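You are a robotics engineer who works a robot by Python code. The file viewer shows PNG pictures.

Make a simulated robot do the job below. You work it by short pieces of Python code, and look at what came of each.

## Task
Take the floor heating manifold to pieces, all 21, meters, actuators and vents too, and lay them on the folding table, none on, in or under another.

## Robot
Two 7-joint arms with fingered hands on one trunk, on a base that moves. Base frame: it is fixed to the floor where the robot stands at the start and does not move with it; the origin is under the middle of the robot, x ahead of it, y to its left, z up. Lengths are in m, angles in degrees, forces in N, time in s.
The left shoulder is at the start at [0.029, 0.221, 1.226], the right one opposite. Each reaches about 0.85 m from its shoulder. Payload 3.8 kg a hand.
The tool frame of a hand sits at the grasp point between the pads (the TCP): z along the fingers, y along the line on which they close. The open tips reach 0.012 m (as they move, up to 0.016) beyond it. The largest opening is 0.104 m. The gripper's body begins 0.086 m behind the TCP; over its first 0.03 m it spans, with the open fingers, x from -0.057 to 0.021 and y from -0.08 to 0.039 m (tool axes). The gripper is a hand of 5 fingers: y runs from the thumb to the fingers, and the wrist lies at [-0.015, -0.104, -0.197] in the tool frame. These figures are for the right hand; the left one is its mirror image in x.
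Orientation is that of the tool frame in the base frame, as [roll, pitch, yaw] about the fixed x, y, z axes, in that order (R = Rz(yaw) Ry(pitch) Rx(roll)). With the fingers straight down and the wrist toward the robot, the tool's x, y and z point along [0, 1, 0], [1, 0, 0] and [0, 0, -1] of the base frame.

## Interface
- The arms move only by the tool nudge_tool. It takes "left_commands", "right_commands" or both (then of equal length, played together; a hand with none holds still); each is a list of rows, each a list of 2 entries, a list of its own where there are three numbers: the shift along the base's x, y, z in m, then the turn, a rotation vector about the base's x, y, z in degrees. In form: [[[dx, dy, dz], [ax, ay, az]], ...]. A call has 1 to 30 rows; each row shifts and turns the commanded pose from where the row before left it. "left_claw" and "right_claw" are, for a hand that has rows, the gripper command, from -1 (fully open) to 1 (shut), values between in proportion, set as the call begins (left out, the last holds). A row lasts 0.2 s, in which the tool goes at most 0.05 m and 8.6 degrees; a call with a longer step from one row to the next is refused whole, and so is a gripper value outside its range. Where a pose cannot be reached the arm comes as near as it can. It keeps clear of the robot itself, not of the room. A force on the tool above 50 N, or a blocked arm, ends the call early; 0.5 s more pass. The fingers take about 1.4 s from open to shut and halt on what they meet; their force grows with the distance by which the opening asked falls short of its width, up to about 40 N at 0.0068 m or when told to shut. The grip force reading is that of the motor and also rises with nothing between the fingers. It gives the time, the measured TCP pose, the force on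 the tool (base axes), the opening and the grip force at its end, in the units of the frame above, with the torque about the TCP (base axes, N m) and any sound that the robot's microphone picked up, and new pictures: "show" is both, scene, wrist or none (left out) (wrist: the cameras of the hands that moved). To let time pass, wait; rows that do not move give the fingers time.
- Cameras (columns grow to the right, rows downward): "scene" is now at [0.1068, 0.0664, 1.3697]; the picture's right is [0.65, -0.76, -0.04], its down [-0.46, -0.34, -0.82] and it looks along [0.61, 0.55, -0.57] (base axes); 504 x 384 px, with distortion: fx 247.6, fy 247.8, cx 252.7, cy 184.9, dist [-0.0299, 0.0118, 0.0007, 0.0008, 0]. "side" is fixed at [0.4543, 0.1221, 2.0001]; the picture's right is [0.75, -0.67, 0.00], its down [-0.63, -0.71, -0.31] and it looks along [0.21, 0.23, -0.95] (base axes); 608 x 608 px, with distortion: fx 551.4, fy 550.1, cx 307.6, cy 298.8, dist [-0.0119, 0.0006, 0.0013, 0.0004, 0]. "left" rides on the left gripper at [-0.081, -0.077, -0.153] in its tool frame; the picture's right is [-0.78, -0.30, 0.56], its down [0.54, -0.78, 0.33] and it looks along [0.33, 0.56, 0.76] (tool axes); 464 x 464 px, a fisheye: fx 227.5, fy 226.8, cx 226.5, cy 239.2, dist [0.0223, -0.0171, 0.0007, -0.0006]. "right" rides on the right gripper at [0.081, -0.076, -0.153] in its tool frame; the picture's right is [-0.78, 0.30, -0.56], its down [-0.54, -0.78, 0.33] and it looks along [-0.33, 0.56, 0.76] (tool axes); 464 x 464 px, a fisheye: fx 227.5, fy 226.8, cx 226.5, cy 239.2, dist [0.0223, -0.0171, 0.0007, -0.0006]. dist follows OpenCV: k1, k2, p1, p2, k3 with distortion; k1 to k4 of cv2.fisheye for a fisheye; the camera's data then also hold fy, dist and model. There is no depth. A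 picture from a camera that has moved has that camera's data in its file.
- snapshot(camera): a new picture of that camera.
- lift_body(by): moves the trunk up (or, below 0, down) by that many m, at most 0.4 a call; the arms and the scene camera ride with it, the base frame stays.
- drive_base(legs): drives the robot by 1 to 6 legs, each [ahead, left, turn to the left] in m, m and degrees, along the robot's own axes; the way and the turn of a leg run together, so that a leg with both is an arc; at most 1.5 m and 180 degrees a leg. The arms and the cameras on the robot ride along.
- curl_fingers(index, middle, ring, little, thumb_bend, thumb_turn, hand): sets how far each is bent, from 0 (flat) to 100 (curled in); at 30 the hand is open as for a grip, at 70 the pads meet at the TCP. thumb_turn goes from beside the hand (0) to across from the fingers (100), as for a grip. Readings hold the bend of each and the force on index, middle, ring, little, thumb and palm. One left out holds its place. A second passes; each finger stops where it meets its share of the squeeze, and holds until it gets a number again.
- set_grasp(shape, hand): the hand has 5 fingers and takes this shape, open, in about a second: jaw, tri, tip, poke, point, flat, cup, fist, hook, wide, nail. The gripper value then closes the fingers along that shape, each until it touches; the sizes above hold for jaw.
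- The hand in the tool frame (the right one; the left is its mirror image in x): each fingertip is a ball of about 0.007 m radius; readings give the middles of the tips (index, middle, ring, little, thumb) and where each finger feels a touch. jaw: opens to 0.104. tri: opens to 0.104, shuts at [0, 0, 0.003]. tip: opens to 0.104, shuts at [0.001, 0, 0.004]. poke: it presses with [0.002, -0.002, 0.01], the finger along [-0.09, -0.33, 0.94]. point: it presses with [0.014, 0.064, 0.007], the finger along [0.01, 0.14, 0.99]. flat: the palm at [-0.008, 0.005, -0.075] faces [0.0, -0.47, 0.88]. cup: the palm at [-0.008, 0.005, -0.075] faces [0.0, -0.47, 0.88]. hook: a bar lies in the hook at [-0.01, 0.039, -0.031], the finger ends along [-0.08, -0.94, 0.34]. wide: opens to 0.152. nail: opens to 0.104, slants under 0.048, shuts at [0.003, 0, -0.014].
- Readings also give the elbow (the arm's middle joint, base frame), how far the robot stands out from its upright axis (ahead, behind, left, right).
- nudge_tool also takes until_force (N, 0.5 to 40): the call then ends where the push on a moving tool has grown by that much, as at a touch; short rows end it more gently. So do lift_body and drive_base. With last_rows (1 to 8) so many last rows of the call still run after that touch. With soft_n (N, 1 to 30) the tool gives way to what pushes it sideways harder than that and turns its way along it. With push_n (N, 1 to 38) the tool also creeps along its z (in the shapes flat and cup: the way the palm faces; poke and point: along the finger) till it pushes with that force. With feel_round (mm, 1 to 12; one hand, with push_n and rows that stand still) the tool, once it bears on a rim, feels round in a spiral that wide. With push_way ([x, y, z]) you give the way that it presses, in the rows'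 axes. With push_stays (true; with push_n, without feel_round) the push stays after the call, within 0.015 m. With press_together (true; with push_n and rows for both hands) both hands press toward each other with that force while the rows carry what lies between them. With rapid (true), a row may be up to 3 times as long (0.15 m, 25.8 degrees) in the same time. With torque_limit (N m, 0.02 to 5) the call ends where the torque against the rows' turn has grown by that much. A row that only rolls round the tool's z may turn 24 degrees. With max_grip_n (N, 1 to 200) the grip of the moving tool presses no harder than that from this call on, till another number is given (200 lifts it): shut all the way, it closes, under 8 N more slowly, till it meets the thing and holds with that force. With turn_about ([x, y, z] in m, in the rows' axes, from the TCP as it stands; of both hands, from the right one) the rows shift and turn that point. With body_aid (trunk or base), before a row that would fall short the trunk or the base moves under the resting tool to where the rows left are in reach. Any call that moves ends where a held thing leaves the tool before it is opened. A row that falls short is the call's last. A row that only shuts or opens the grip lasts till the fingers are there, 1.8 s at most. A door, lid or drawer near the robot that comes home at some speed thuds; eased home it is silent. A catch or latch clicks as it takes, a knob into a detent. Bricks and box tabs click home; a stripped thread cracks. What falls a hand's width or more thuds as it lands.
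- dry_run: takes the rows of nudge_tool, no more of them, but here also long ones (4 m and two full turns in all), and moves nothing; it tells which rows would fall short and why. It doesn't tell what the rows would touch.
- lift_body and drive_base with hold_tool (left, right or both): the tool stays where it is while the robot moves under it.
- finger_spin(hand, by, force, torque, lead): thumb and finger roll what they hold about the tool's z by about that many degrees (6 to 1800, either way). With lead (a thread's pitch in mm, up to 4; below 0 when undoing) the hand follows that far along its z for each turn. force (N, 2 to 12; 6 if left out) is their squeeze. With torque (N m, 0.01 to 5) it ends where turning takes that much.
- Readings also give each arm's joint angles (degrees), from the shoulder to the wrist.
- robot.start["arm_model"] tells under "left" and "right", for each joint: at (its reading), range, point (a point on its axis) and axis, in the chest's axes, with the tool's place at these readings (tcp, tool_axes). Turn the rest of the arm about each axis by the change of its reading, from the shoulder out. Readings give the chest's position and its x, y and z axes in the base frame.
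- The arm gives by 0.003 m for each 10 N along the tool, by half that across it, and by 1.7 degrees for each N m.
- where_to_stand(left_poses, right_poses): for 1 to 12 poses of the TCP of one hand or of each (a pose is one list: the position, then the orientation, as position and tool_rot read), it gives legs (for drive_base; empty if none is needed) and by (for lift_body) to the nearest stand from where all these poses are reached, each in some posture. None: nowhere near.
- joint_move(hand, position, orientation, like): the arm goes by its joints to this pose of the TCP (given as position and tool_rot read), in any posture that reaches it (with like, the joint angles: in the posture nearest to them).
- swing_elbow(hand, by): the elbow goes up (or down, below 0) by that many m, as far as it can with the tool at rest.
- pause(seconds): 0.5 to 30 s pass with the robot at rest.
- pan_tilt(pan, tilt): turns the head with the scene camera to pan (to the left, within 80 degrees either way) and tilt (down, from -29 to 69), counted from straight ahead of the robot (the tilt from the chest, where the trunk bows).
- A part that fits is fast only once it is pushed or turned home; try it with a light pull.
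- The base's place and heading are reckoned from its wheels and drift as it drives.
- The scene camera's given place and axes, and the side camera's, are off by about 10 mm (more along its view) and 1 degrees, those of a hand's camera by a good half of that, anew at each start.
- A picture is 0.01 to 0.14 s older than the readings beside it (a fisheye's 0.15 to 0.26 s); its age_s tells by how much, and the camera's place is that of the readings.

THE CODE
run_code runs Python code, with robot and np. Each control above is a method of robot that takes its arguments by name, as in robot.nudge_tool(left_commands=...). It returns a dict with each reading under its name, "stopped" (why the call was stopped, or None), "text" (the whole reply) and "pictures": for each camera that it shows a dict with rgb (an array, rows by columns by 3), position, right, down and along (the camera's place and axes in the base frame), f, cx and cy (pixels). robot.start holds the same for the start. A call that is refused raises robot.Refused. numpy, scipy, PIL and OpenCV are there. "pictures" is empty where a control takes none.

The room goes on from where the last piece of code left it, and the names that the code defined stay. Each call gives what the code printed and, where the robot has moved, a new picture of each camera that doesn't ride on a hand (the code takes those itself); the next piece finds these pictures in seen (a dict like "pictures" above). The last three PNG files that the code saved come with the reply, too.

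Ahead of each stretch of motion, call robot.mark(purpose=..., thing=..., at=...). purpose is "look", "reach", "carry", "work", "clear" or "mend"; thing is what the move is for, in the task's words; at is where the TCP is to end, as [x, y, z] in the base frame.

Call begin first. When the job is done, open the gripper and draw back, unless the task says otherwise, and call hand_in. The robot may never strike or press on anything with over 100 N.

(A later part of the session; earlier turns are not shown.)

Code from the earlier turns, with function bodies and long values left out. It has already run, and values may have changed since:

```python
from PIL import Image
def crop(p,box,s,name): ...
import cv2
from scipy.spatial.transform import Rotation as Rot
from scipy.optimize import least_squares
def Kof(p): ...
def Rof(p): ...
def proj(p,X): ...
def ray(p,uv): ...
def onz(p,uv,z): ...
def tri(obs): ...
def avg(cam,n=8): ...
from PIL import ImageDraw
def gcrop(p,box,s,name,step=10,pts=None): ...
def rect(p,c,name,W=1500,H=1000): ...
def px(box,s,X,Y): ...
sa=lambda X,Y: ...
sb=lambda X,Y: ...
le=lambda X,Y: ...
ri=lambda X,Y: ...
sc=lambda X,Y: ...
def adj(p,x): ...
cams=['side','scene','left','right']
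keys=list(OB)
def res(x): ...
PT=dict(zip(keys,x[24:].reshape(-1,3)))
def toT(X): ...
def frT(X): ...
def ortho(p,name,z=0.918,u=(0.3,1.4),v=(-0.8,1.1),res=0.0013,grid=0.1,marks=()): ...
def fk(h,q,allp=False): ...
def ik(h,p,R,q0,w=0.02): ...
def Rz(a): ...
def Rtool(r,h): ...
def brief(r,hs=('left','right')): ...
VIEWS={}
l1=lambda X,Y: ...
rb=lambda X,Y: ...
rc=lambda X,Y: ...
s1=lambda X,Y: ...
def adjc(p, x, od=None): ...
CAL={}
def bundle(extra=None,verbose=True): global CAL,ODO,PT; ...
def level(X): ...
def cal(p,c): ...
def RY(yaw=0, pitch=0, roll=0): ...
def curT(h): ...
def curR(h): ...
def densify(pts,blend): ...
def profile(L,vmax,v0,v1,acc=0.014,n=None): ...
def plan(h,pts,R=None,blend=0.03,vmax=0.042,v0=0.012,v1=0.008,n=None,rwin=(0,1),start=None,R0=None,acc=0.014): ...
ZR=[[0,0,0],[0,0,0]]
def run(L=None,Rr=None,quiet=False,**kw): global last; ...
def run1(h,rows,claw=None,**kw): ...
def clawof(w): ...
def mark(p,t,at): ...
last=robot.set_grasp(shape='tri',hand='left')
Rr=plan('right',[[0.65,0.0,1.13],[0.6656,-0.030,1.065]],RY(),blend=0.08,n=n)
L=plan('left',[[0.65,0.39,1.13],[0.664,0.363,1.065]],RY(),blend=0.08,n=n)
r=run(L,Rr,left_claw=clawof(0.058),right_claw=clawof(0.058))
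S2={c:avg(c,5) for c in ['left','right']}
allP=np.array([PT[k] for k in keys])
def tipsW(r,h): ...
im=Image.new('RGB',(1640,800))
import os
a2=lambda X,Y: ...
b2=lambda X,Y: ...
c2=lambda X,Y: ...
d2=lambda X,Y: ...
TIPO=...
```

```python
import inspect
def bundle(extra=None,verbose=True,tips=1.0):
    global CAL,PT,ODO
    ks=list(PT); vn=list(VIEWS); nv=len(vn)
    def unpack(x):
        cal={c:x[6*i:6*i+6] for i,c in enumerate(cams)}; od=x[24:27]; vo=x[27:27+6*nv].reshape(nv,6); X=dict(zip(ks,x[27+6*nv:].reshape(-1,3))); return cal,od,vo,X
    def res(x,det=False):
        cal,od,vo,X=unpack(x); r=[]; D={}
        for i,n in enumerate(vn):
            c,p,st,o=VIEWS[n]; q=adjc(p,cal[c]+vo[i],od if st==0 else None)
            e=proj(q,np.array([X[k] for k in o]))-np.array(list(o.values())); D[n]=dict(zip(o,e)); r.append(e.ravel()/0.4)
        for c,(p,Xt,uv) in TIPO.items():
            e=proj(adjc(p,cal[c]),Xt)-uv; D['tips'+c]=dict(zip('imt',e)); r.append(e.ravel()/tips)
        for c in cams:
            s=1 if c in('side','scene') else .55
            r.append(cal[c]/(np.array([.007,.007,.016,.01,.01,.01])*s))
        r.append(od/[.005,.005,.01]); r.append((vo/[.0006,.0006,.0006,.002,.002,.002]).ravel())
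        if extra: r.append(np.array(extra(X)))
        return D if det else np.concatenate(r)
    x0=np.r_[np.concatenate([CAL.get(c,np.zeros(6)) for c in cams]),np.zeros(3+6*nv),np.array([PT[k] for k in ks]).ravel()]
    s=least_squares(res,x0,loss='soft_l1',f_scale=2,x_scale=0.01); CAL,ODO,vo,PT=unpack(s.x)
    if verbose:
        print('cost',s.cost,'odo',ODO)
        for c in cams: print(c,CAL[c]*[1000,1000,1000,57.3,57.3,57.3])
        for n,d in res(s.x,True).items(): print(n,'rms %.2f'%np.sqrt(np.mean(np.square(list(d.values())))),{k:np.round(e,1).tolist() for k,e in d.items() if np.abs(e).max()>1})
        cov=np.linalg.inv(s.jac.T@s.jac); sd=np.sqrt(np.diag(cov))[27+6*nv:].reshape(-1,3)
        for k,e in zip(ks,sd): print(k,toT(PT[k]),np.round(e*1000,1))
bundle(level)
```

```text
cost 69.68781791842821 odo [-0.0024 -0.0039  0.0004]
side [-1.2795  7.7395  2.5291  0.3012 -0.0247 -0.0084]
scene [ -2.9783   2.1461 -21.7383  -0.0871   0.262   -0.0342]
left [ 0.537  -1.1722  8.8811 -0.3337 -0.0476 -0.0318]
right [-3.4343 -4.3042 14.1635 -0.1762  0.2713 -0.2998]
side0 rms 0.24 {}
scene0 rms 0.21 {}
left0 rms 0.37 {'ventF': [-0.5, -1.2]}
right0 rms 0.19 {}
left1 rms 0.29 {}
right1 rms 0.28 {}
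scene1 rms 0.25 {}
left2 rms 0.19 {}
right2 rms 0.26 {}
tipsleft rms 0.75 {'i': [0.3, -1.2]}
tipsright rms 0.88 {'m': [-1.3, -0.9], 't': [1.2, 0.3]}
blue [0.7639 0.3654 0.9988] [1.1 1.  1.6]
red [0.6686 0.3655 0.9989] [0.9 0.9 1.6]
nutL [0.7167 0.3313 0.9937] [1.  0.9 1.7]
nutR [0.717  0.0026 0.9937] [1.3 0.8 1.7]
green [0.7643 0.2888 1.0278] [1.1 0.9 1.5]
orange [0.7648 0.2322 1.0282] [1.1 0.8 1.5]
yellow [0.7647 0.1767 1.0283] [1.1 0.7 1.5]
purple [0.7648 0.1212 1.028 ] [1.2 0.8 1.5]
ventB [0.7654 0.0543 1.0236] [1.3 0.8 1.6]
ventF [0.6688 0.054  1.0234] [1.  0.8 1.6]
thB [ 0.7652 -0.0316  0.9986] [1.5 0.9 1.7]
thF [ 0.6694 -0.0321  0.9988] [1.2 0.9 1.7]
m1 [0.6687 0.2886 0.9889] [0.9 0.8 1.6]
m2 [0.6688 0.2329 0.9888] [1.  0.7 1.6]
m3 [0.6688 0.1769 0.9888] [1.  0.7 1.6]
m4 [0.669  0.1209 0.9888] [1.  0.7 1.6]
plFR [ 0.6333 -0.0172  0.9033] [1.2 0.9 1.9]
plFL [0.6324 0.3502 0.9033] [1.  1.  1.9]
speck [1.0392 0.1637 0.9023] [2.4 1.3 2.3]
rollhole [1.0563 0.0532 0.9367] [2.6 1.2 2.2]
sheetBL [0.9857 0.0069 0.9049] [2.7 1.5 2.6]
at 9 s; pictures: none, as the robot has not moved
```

```python
def VV(n):
    c,p,st,o=VIEWS[n]; return adjc(p,CAL[c],ODO if st==0 else None)
def T3(name,**o):
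    X,e=tri([(VV(n),uv) for n,uv in o.items()]); print(name,toT(X),np.abs(e).max()); return toT(X)
T3('clampL inner back',left2=a2(398,302),right1=rb(812,303)); T3('clampL outer back',left2=a2(330,350),right1=rb(727,246),side0=sa(532,148))
T3('clampL inner front',left2=a2(712,858),right1=rb(405,915)); T3('clampL outer front',left2=a2(597,912),right1=rb(315,858))
T3('red block top FL',left2=a2(390,1008),right1=rb(85,700),left1=l1(478,1015)); T3('red block bot FL',left1=l1(479,1100),right1=rb(83,750),scene1=s1(82,657))
T3('blue block top FL',left2=a2(240,612),right1=rb(402,272),left1=l1(252,795)); T3('blue block bot FL',left2=a2(312,650),right1=rb(374,355),left1=l1(259,873))
T3('R block top FR',right2=b2(526,985),right0=ri(862,820),scene1=s1(1291,597)); T3('R block bot FR',right0=ri(838,930),scene1=s1(1266,660),side0=sb(851,1086))
T3('blue band top back L',right2=b2(183,100),right0=ri(455,388),side0=sb(432,290)); T3('blue band top front R',right2=b2(183,222),right0=ri(482,462),side0=sb(471,415))
T3('blue band bot front R',right2=b2(150,292),scene1=s1(887,462))
T3('m3 top',left2=c2(563,487),right2=d2(806,376),right1=rc(362,865))
def circ(c,r,z,n=24): return frT([[c[0]+r*np.cos(a),c[1]+r*np.sin(a),z] for a in np.linspace(0,2*np.pi,n,endpoint=False)])
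def dots(p,box,s,X,name=None):
    im=Image.fromarray(p['rgb']).crop(box); im=im.resize((int(im.width*s),int(im.height*s)),Image.BICUBIC); d=ImageDraw.Draw(im)
    if X is not None:
      for u,v in proj(p,X):
        x=(u-box[0]+.5)*s;y=(v-box[1]+.5)*s; d.ellipse([x-1,y-1,x+1,y+1],fill=(0,255,255))
    if name: im.save(name)
    return im
def hcat(ims,name):
    o=Image.new('RGB',(sum(i.width for i in ims),max(i.height for i in ims))); x=0
    for i in ims: o.paste(i,(x,0)); x+=i.width
    o.save(name)
T={k:toT(v) for k,v in PT.items()}
X=np.concatenate([circ(T[k],0.018,z) for k in ['thF','thB'] for z in (0.9988,0.989)]+[circ(T[k],0.018,z) for k in ['red','blue'] for z in (0.997,0.989)])
hcat([dots(VV('right0'),(75,85,135,175),9,X),dots(VV('left1'),(355,115,420,195),10,X)],'a.png')
hcat([dots(VV('scene0'),(170,145,215,200),14,X),dots(VV('scene0'),(295,150,340,215),12,X)],'b.png')
```

```text
clampL inner back [0.7934 0.3227 0.9688] 0.0
clampL outer back [0.7868 0.3414 0.9769] 0.5
clampL inner front [0.6561 0.3243 0.9395] 1.0
clampL outer front [0.6483 0.3416 0.9743] 0.0
red block top FL [0.6502 0.3869 0.973 ] 0.6
red block bot FL [0.6491 0.3875 0.9369] 1.6
blue block top FL [0.7447 0.387  0.9723] 0.8
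blue block bot FL [0.7454 0.3876 0.9377] 0.9
R block top FR [ 0.6512 -0.0481  0.9725] 1.2
R block bot FR [ 0.6491 -0.049   0.9375] 0.5
blue band top back L [0.7779 0.0983 0.9665] 0.8
blue band top front R [0.7553 0.0808 0.9623] 0.7
blue band bot front R [0.7486 0.0793 0.9421] 0.8
m3 top [0.6698 0.1773 1.0287] 0.4
at 9 s; pictures: a.png, b.png
```

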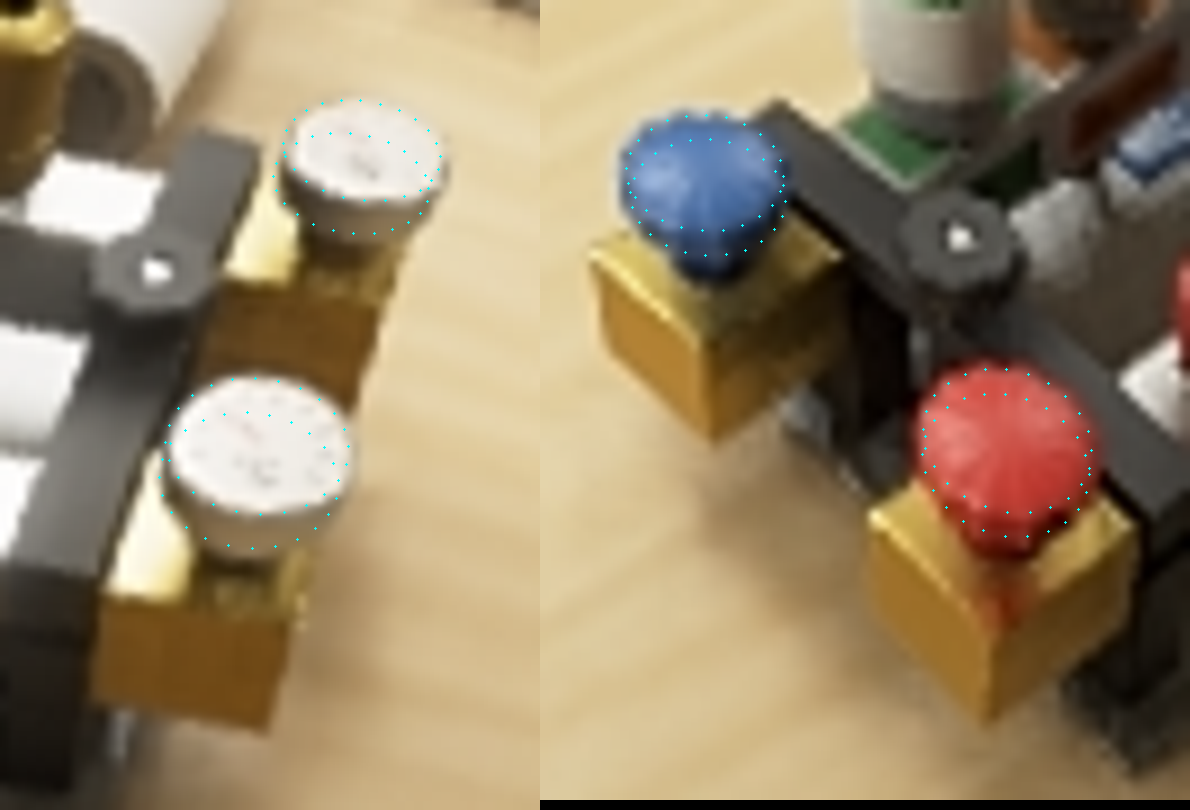

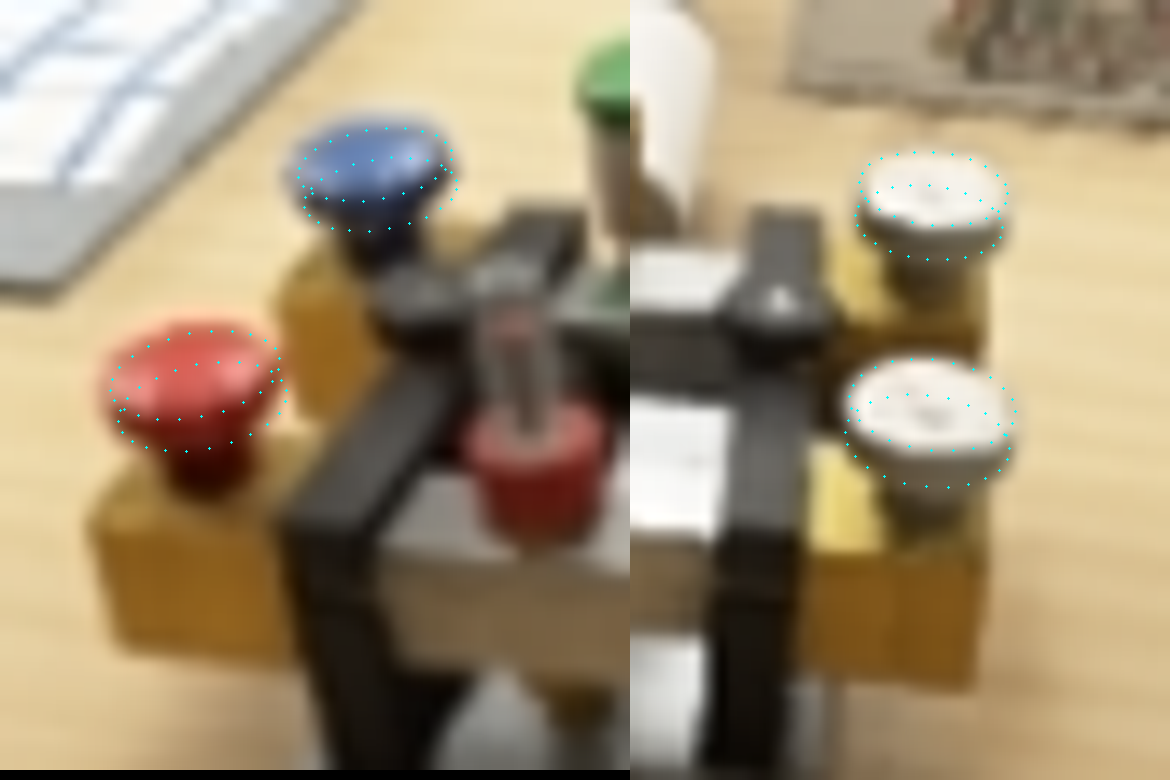

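```python
def view(h,name='a.png',box=None,s=5,X=None,n=2):
    p=cal(avg(h,n),h)
    if box is None: box=(140,180,340,380) if h=='left' else (120,180,320,380)
    return p,dots(p,box,s,X,name)
g=np.array([0.6692,-0.032,0.9965])
mark('reach','front thermometer',g)
r=run1('right',plan('right',[g+[0,0,0.035],g],RY(),blend=0.02,v1=0.005))
r=run1('right',[ZR],claw=1,max_grip_n=14)
print(r['right_fingertips']); print([l for l in r['text'].split('\n') if 'touch' in l])
p,_=view('right')
```

```text
t=10.5 stopped=None
 right T=[ 0.6702 -0.0333  0.9986] rot=[ 0.   0.1 -0.1] F=[-0.4  0.  -0.3] M=[-0.03 -0.01 -0.02] w=0.0578 g=0.0 ff=[0.0, 0.0, 0.0, 0.0, 0.0, 0.0]
 * right joints allow a turn about the tool's z of: [310.0, -30.0]
t=12.4 stopped=None
 right T=[ 0.6704 -0.0333  0.9985] rot=[ 0.   0.1 -0.1] F=[-0.1 -0.2  0.7] M=[-0.   -0.01 -0.01] w=0.0295 g=13.8 ff=[6.4, 6.3, 0.1, 0.1, 12.1, 0.1]
 * left_mean force: [0.18, 0.19, 0.05]
 * right_mean force: [0.59, 0.4, 0.22]
 * right_touch: [[0.0071, 0.0166, 0.0043], [-0.0067, 0.016, 0.0043], -, -, [0.0007, -0.0189, 0.0026]]
 * right joints allow a turn about the tool's z of: [310.0, -30.0]
[[0.0092, 0.0202, 0.0037], [-0.009, 0.0207, 0.0031], [-0.0255, -0.0074, -0.0608], [-0.0367, -0.0079, -0.0653], [-0.0004, -0.024, 0.0038]]
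['right_touch: [[0.0071, 0.0166, 0.0043], [-0.0067, 0.016, 0.0043], -, -, [0.0007, -0.0189, 0.0026]]']
at 12 s; pictures: scene, side, a.png
```

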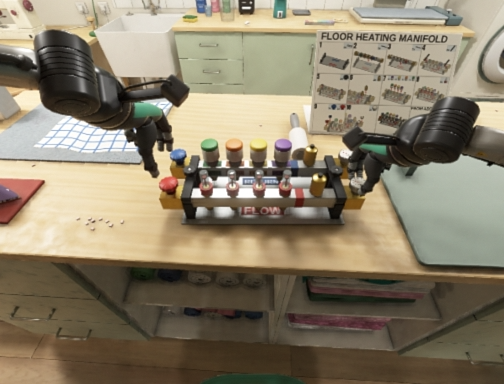

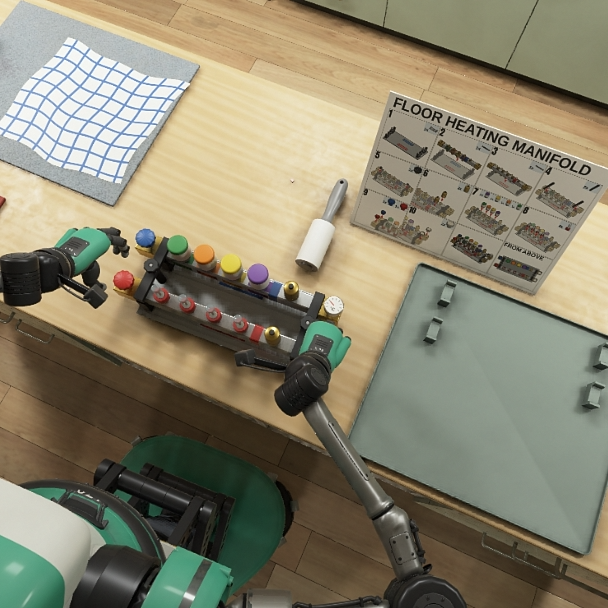

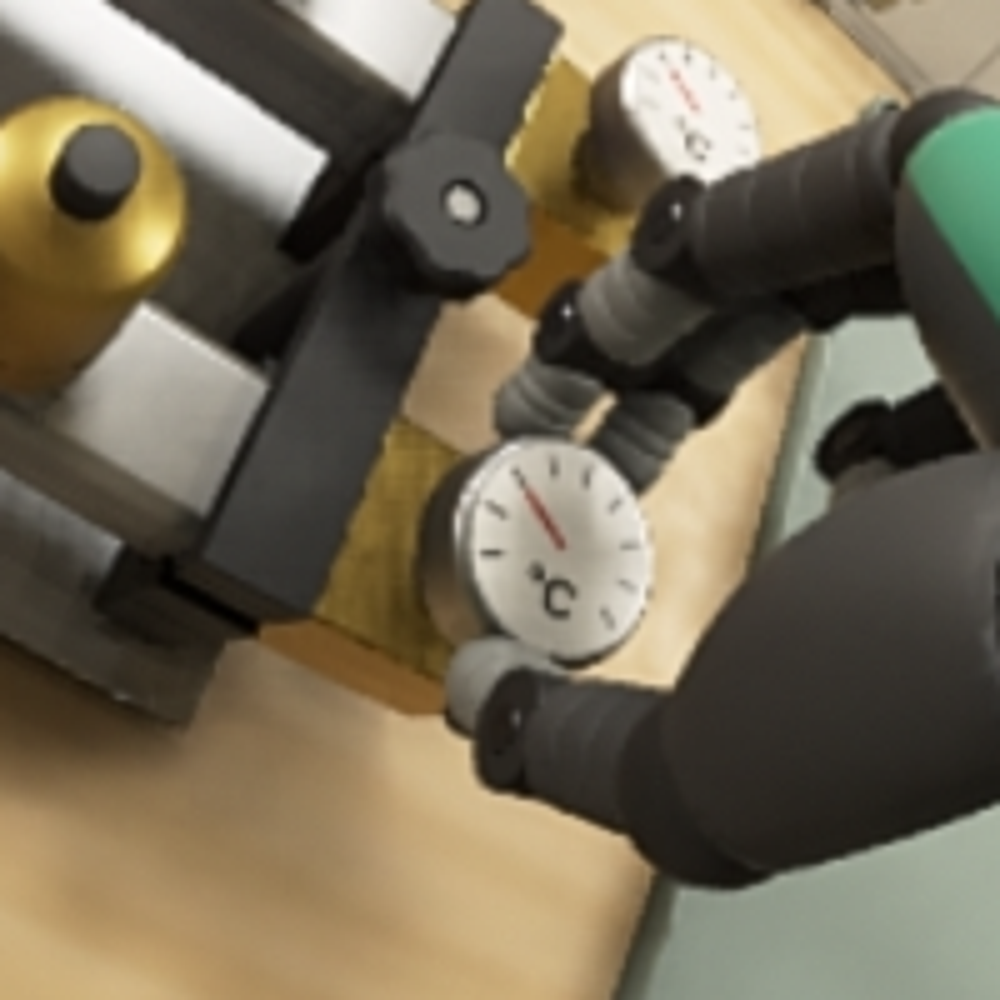

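```python
def up(d,step=0.005): n=int(np.ceil(abs(d)/step-1e-6)); return [[[0,0,d/n],[0,0,0]]]*n
mark('work','front thermometer',curT('right')+[0,0,0.025])
r=run1('right',up(0.025),until_force=8)
p,_=view('right')
```

```text
t=13.5 stopped=stopped in row 3 (right hand): the force on the tool changed by as much as was asked; the commanded pose now lies on the row's line, as far along as the tool got
 right T=[ 0.6708 -0.0324  1.0017] rot=[-0.1 -0.2 -0.1] F=[-1.3 -0.8  3.5] M=[ 0.02 -0.01 -0.01] w=0.0283 g=14.1 ff=[6.8, 7.3, 0.1, 0.1, 13.6, 0.0]
 * right_touch: [[0.0069, 0.0159, 0.0042], [-0.007, 0.0157, 0.0045], -, -, [-0.0004, -0.0188, 0.0032]]
 * right joints allow a turn about the tool's z of: [310.0, -30.0]
 * stopped in row 3 (right hand): the force on the tool changed by as much as was asked; the commanded pose now lies on the row's line, as far along as the tool got
at 13 s; pictures: scene, side, a.png
```

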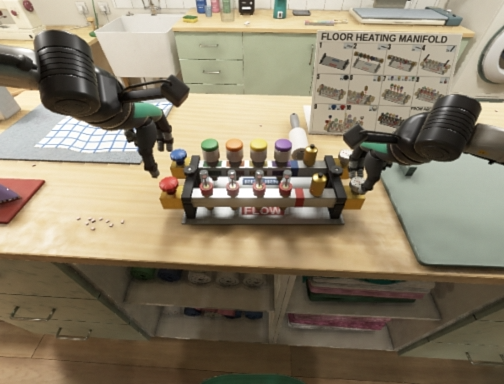

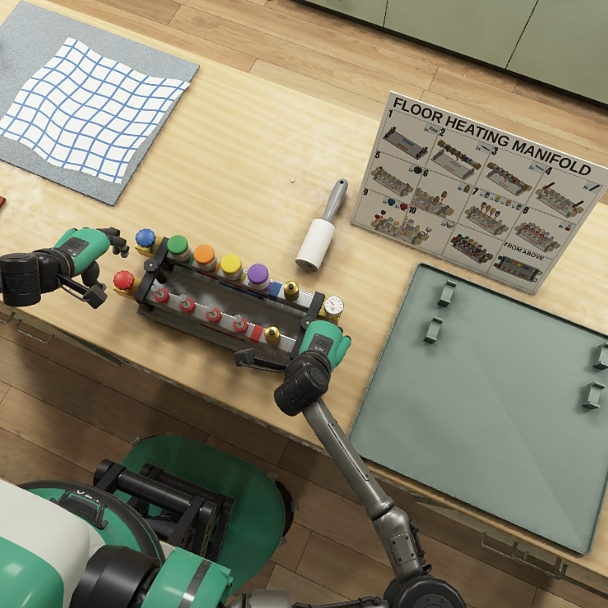

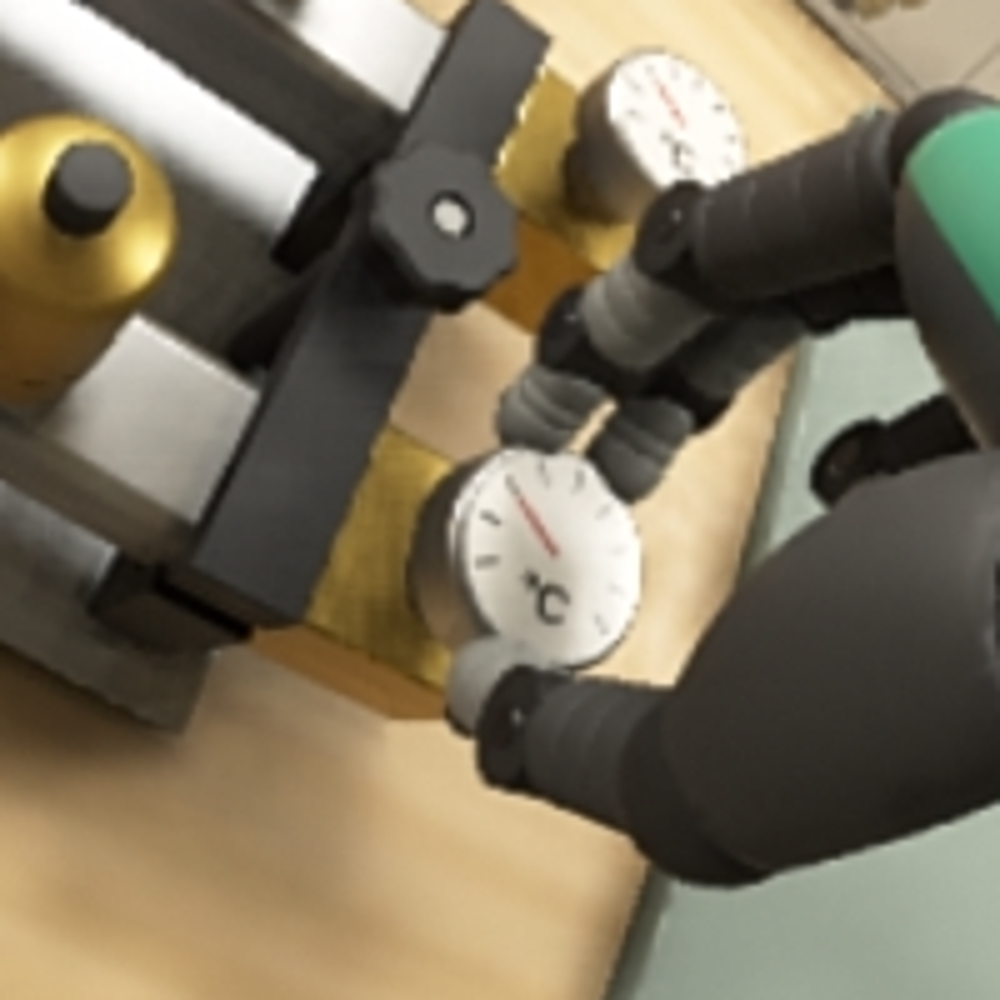

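```python
S3=cal(avg('right',10),'right')
# sheet plane from corners
TL=T3('TL',side0=np.array([390,90.7]),right2=np.array([810,151])/2.6-.5,left0=np.array([372,216])/2.2-.5)
BL=T['sheetBL']
BR=T3('BR',side0=np.array([534.5,294]),right0=np.array([516,279])/2.2-.5,left0=np.array([666,168])/2.2-.5)
print(np.linalg.norm(TL-BL),np.linalg.norm(BR-BL))
def sheet(p,W=1500,H=1040,a=(0,1),b=(0,1)):
    s,t=np.meshgrid(np.linspace(*a,W),np.linspace(b[1],b[0],H)); X=frT(BL+s.reshape(-1,1)*(BR-BL)+t.reshape(-1,1)*(TL-BL))
    uv=proj(p,X).reshape(H,W,2).astype(np.float32); return cv2.remap(p['rgb'],uv[...,0],uv[...,1],cv2.INTER_LANCZOS4)
Image.fromarray(sheet(S3)).save('a.png'); Image.fromarray(sheet(VV('right2'))).save('b.png')
Image.fromarray(sheet(VV('side0'),1500,1040,(0,0.55),(0,0.62))).save('c.png')
```

```text
TL [1.1339 0.0003 1.1663] 0.9
BR [ 0.9691 -0.4112  0.9038] 0.6
0.30060100479820034 0.41840132757919035
at 13 s; pictures: a.png, b.png, c.png
```

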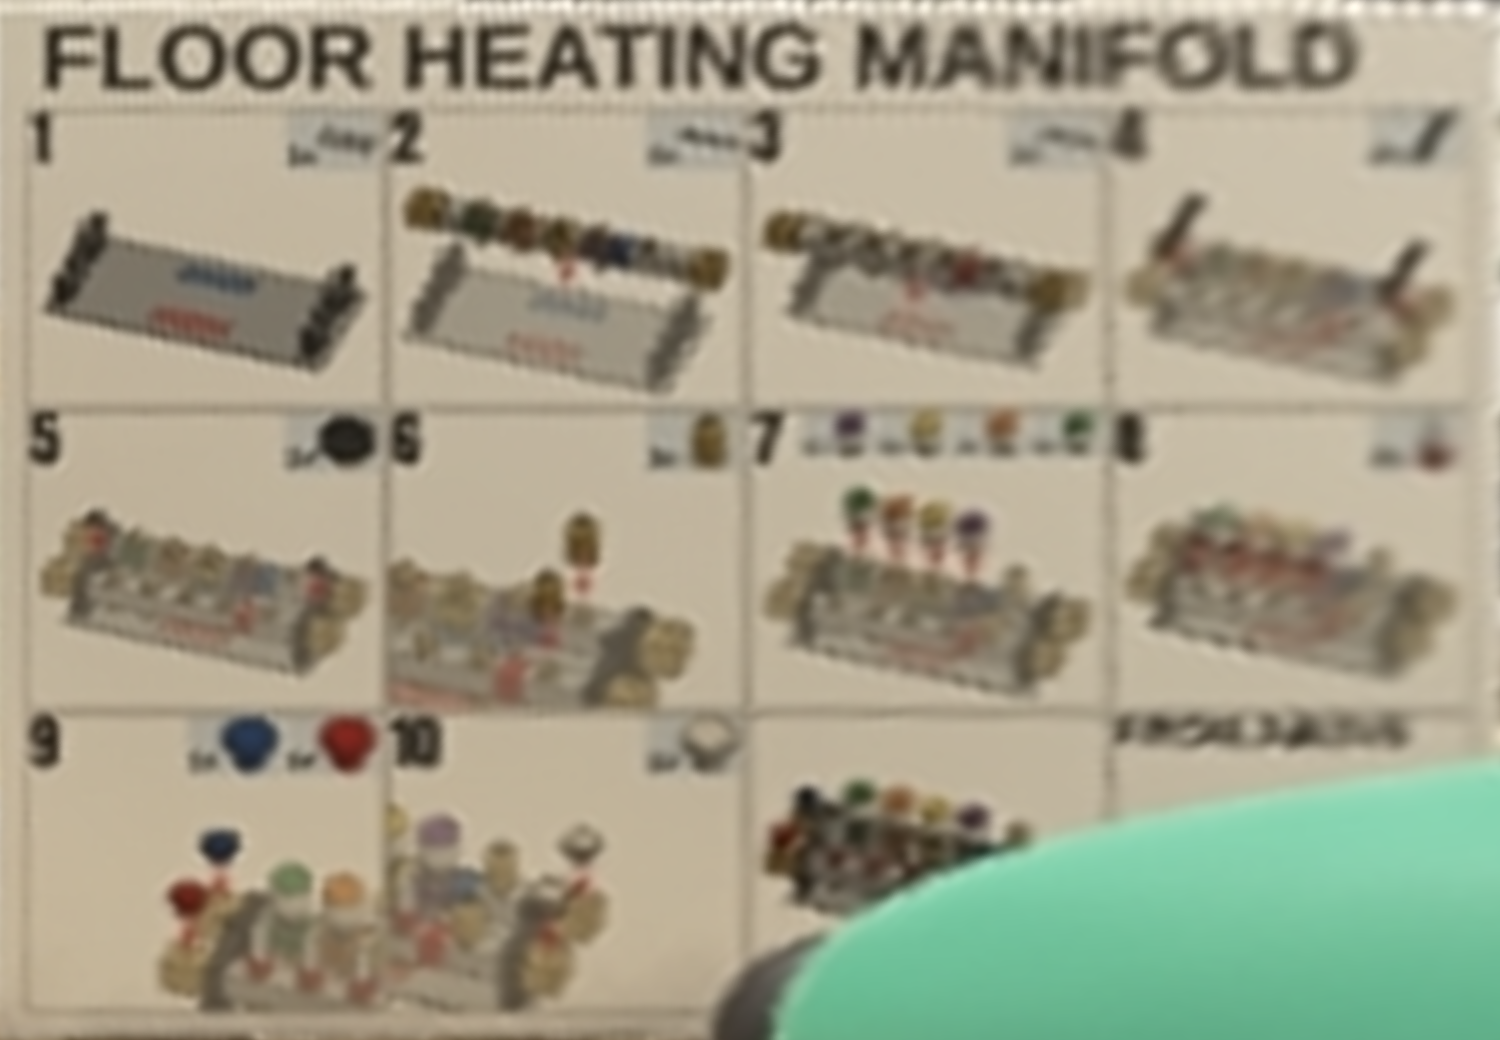

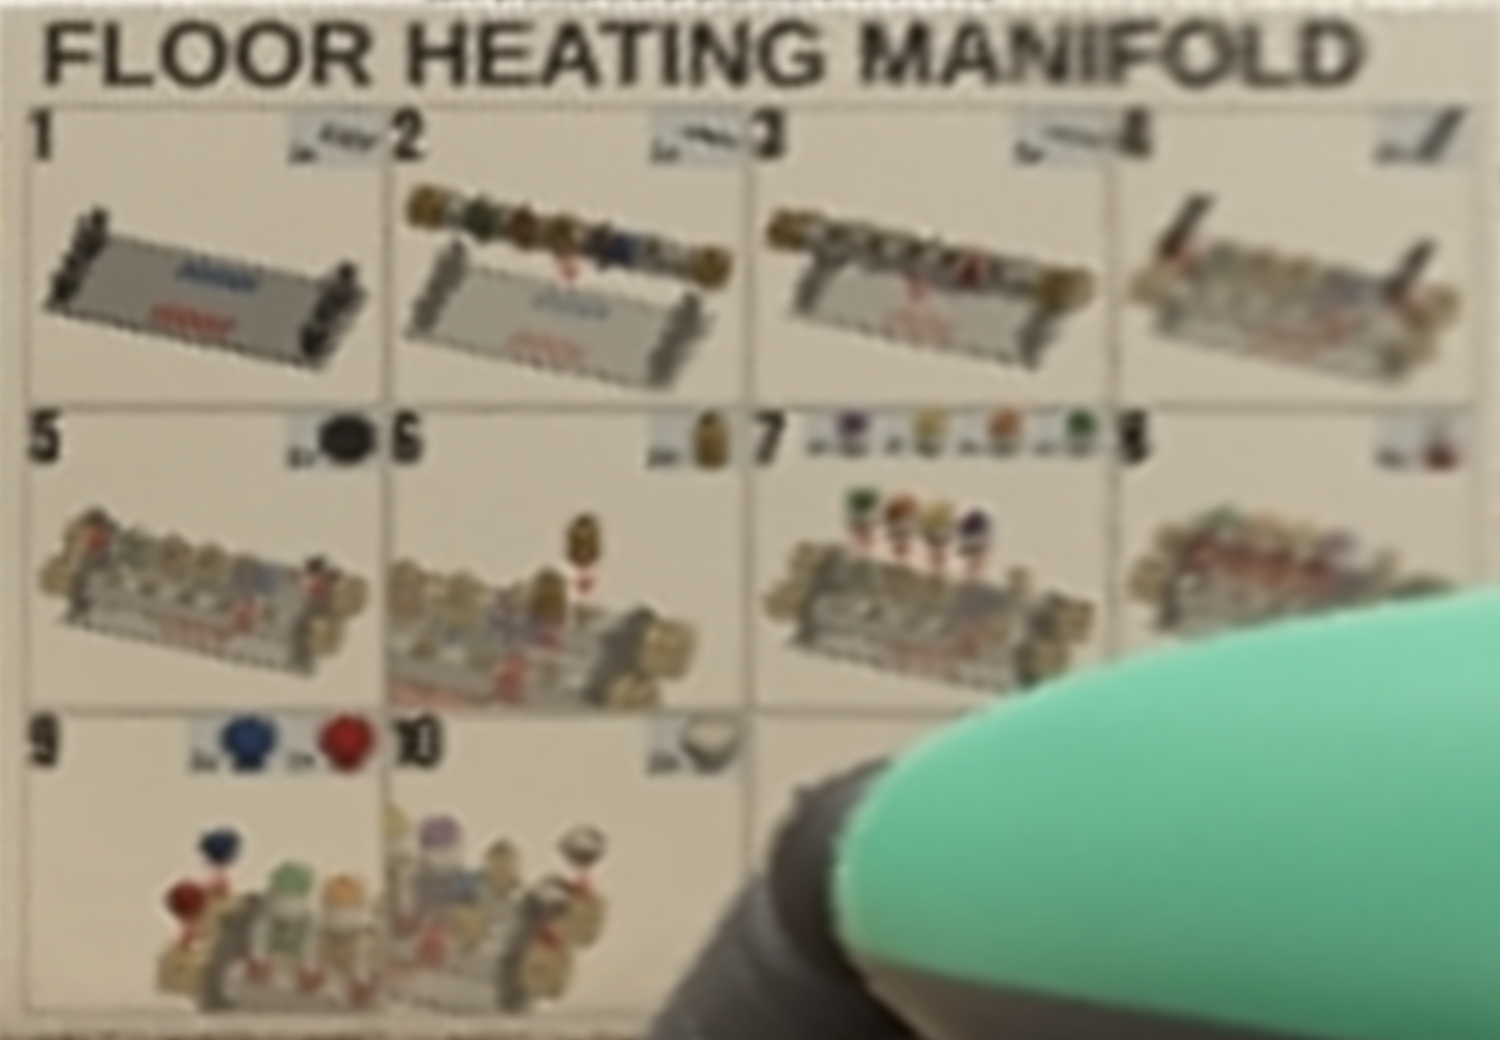

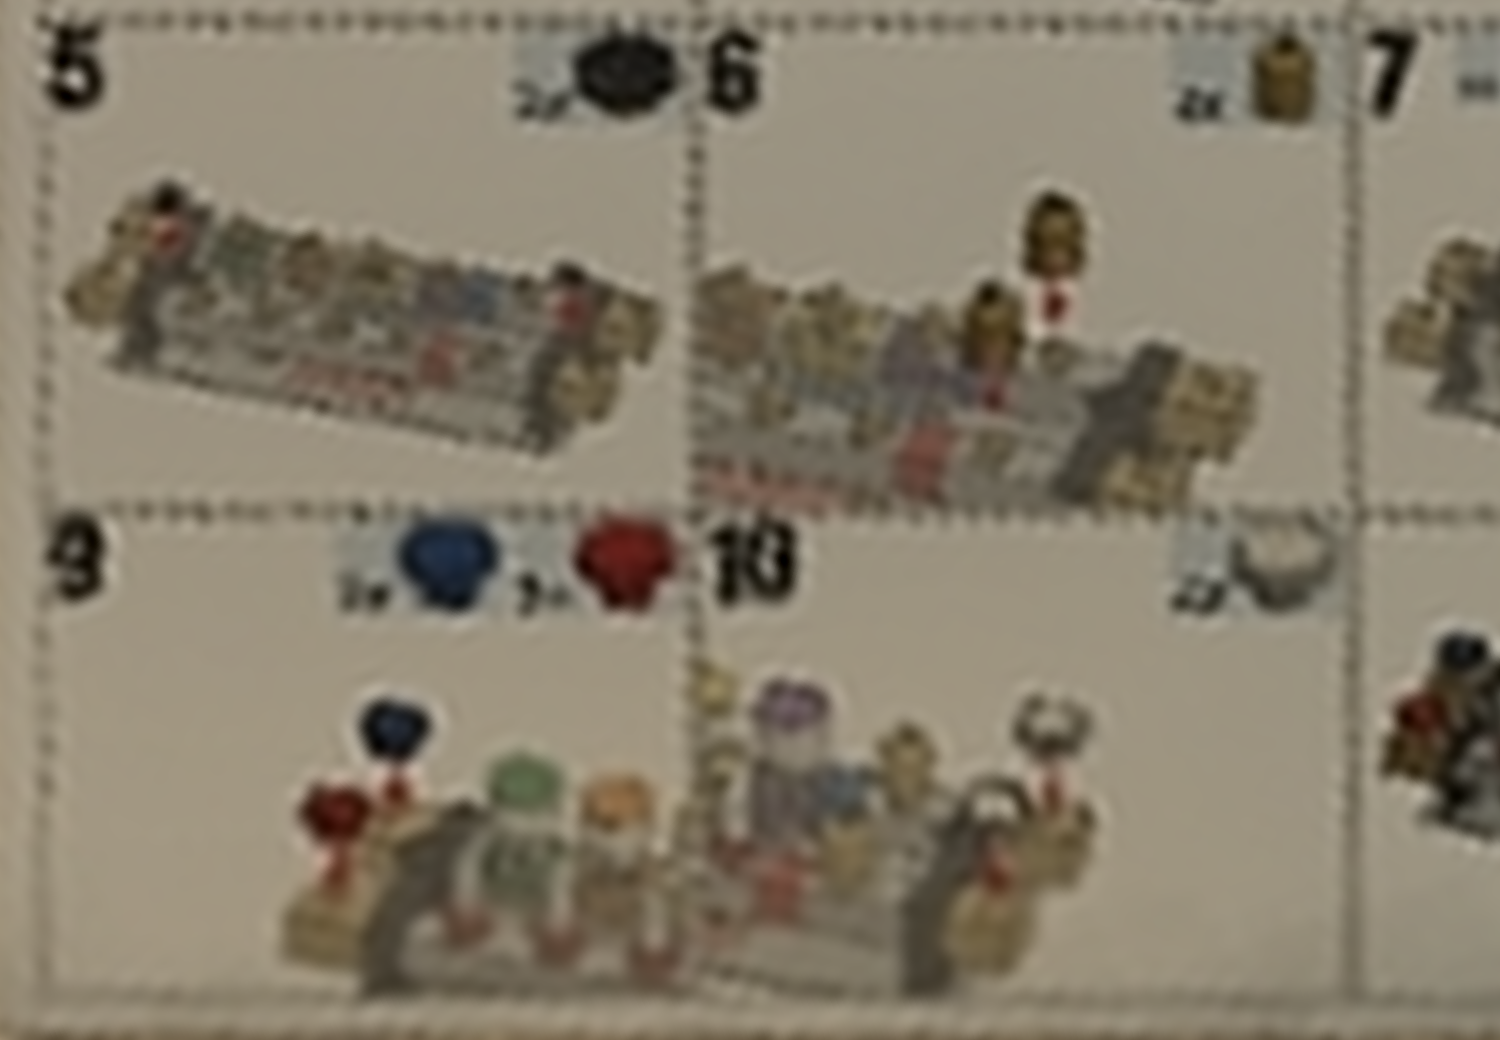

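```python
g=np.array([0.6696,-0.032,0.9935])
mark('mend','front thermometer',g)
r=run1('right',[ZR]+plan('right',[g],RY(),v0=0.004,v1=0.004),claw=clawof(0.042))
r=run1('right',[ZR],claw=1,max_grip_n=30)
p,i1=view('right',None,s=4)
mark('work','front thermometer',curT('right')+[0,0,0.02])
r=run1('right',up(0.016,0.004),until_force=16)
p,i2=view('right',None,s=4); hcat([i1,i2],'a.png')
```

```text
t=15.4 stopped=None
 right T=[ 0.6672 -0.0315  0.9897] rot=[-0.   0.1  0.3] F=[-0.4 -0.1  0.1] M=[-0.03  0.03 -0.02] w=0.0429 g=0.1 ff=[0.0, 0.0, 0.0, 0.0, 0.1, 0.0]
 * right joints allow a turn about the tool's z of: [310.0, -30.0]
t=16.7 stopped=None
 right T=[ 0.667  -0.0321  0.9864] rot=[-0.1  0.4  0.5] F=[-2.6  0.8  0.4] M=[ 0.01  0.12 -0.08] w=0.0278 g=29.7 ff=[8.2, 7.7, 0.0, 0.0, 18.1, 0.1]
 * left_mean force: [-0.18, -0.22, -0.09]
 * right_mean force: [-0.61, 0.1, 0.16]
 * right_touch: [[0.0067, 0.0176, -0.0028], [-0.008, 0.02, -0.0036], -, -, [-0.0002, -0.0169, -0.0002]]
 * right joints allow a turn about the tool's z of: [310.0, -30.0]
t=18.2 stopped=None
 right T=[ 0.6684 -0.0324  1.0045] rot=[-0.   0.1  0.3] F=[ 0.   0.2 -0.4] M=[-0.02  0.01 -0.01] w=0.0167 g=21.1 ff=[6.8, 9.7, 0.0, 0.0, 15.9, 0.1]
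 * right_touch: [[0.005, 0.0091, 0.0033], [-0.0076, 0.0118, 0.0024], -, -, [-0.0015, -0.0087, 0.0015]]
 * right joints allow a turn about the tool's z of: [310.0, -30.0]
 * heard: pop
at 18 s; pictures: scene, side, a.png
```

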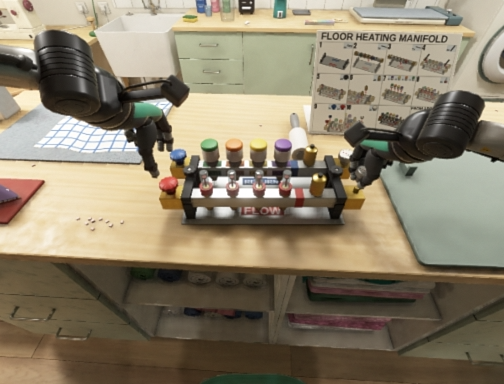

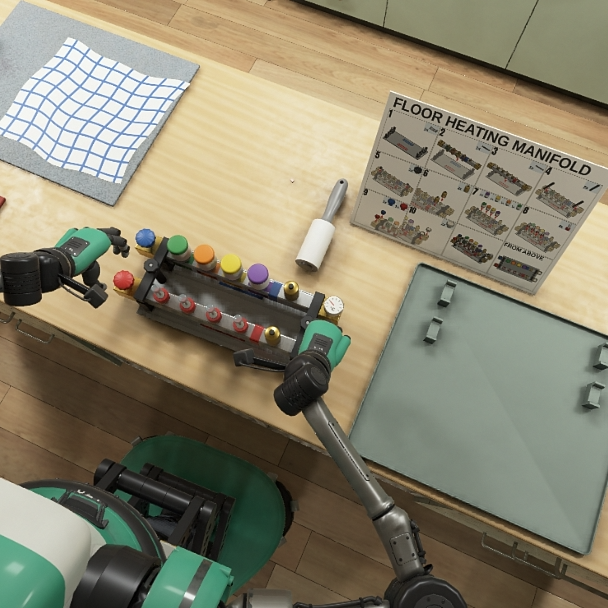

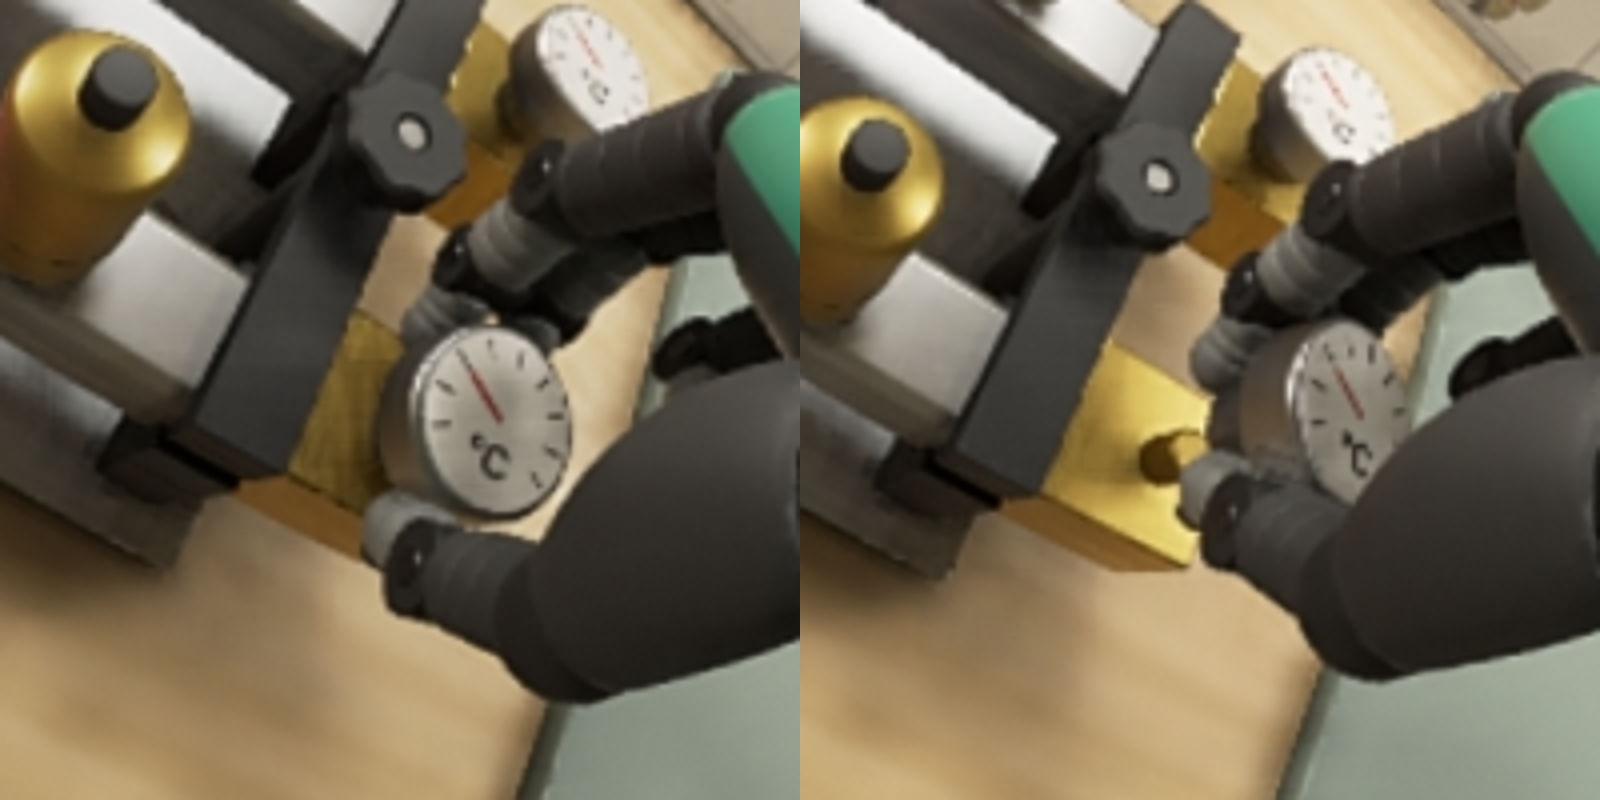

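```python
p=cal(avg('right',4),'right'); r=last
gcrop(p,(200,240,300,330),11,'a.png',10)
ps=cal(avg('scene',6),'scene'); gcrop(ps,(335,135,395,215),12,'b.png',10)
print(r['right_fingertips'])
```

```text
[[0.0082, 0.0128, 0.0033], [-0.0096, 0.014, 0.0027], [-0.0256, -0.0044, -0.0666], [-0.0363, -0.0054, -0.0711], [0.0013, -0.0122, 0.0016]]
at 18 s; pictures: a.png, b.png
```

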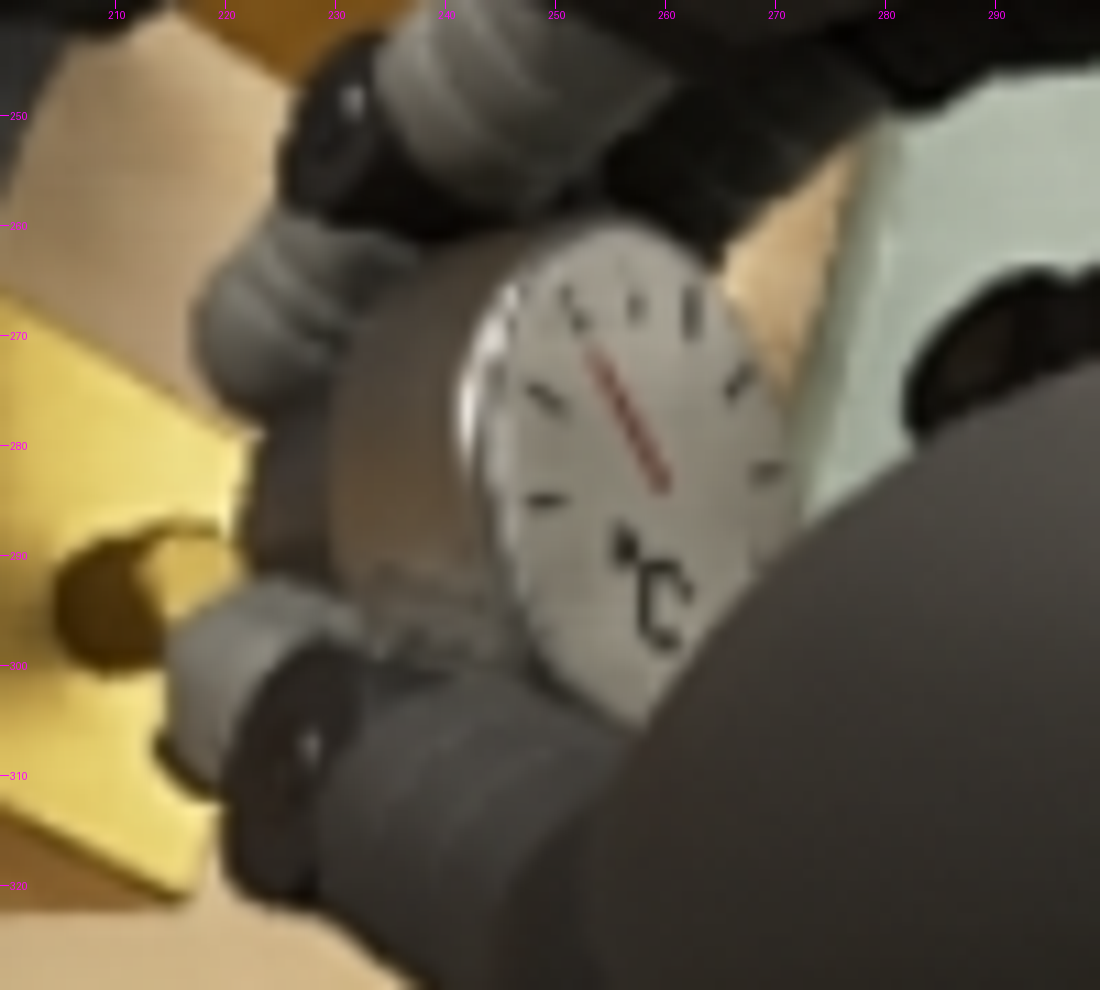

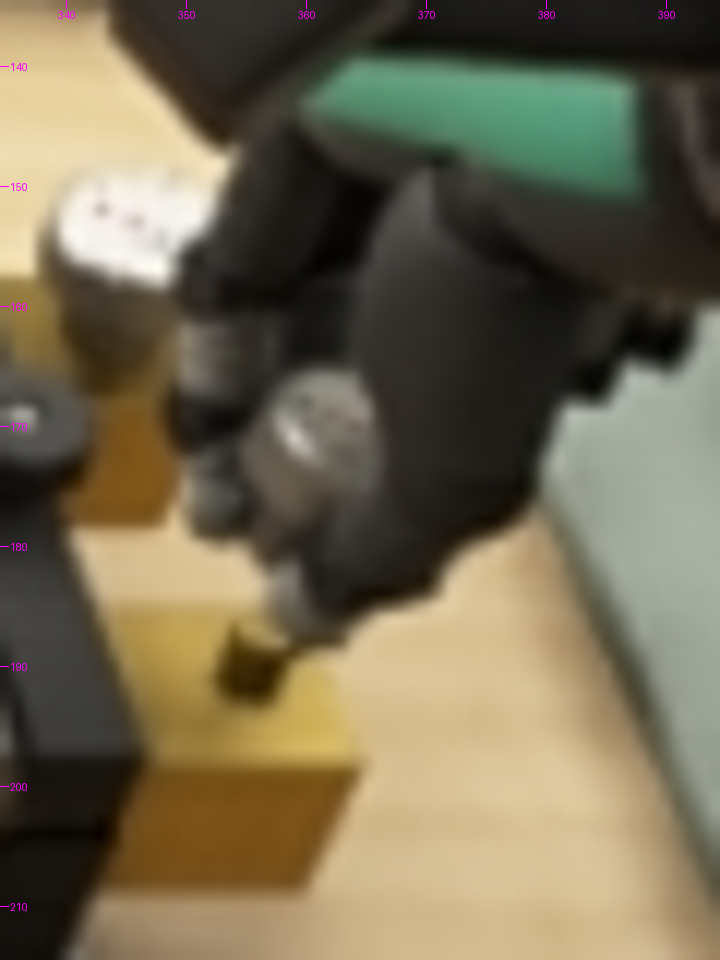

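```python
q=lambda X,Y:px((200,240),11,X,Y)
uv=np.array([q(545,500),q(545,400),q(572,312),q(636,303),q(691,313),q(738,381),q(767,472),q(666,490)])
ang=np.radians([120,90,60,30,0,-30,-60]); M=np.r_[np.c_[np.cos(ang),np.sin(ang),0*ang]*0.0138,[[0,0,0]]]
tc=curT('right')
def f(x): return (proj(p,frT(tc+x[:3]+Rot.from_rotvec(x[3:]).apply(M)))-uv).ravel()
s=least_squares(f,[0,0,0.02,0.3,0,0]); print(s.x[:3],np.degrees(s.x[3:]),np.abs(s.fun).max())
ax=Rot.from_rotvec(s.x[3:]).apply([0,0,1]); print('axis',ax,'stem bottom rel TCP',s.x[:3]-ax*0.026)
```

```text
[ 0.0085 -0.0141  0.0181] [11.4741  3.8769  3.7318] 0.9205687454654026
axis [ 0.0736 -0.1964  0.9777] stem bottom rel TCP [ 0.0066 -0.009  -0.0073]
at 18 s; pictures: none, as the robot has not moved
```

```python
for dz in [0.016,0.02,0.024,0.028]:
    c=toT(onz(p,[q(666,490)],tc[2]+dz)[0])
    def f2(x): return (proj(p,frT(c+Rot.from_rotvec(x[:3]).apply(M*x[3])))-uv).ravel()
    s=least_squares(f2,[0.3,0,0,1]); print(dz,c-tc,np.degrees(s.x[:3]),s.x[3]*0.0138,np.abs(s.fun).max(),(proj(ps,frT(c))[0]-[335,135]+.5)*12)
# tick radius from the first grip picture
p1=S3
gcrop(p1,(200,255,260,320),14,'a.png',10,proj(p1,frT(np.array([0.6694,-0.0321,0.9988])+M)))
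```

```text
0.016 [ 0.0096 -0.0159  0.016 ] [11.8609  4.8892  3.812 ] 0.014365984842523626 0.9947477847713913 [406.2473 451.0601]
0.02 [ 0.0072 -0.0129  0.02  ] [11.8609  4.8892  3.812 ] 0.013917166608245263 0.9947479657542431 [401.0951 443.3603]
0.024 [ 0.0048 -0.0099  0.024 ] [11.8609  4.8892  3.812 ] 0.013468348098133636 0.994747933867643 [395.8473 435.5189]
0.028 [ 0.0024 -0.0068  0.028 ] [11.8609  4.8892  3.812 ] 0.013019529680975602 0.9947479026548081 [390.5014 427.5318]
at 18 s; pictures: a.png
```

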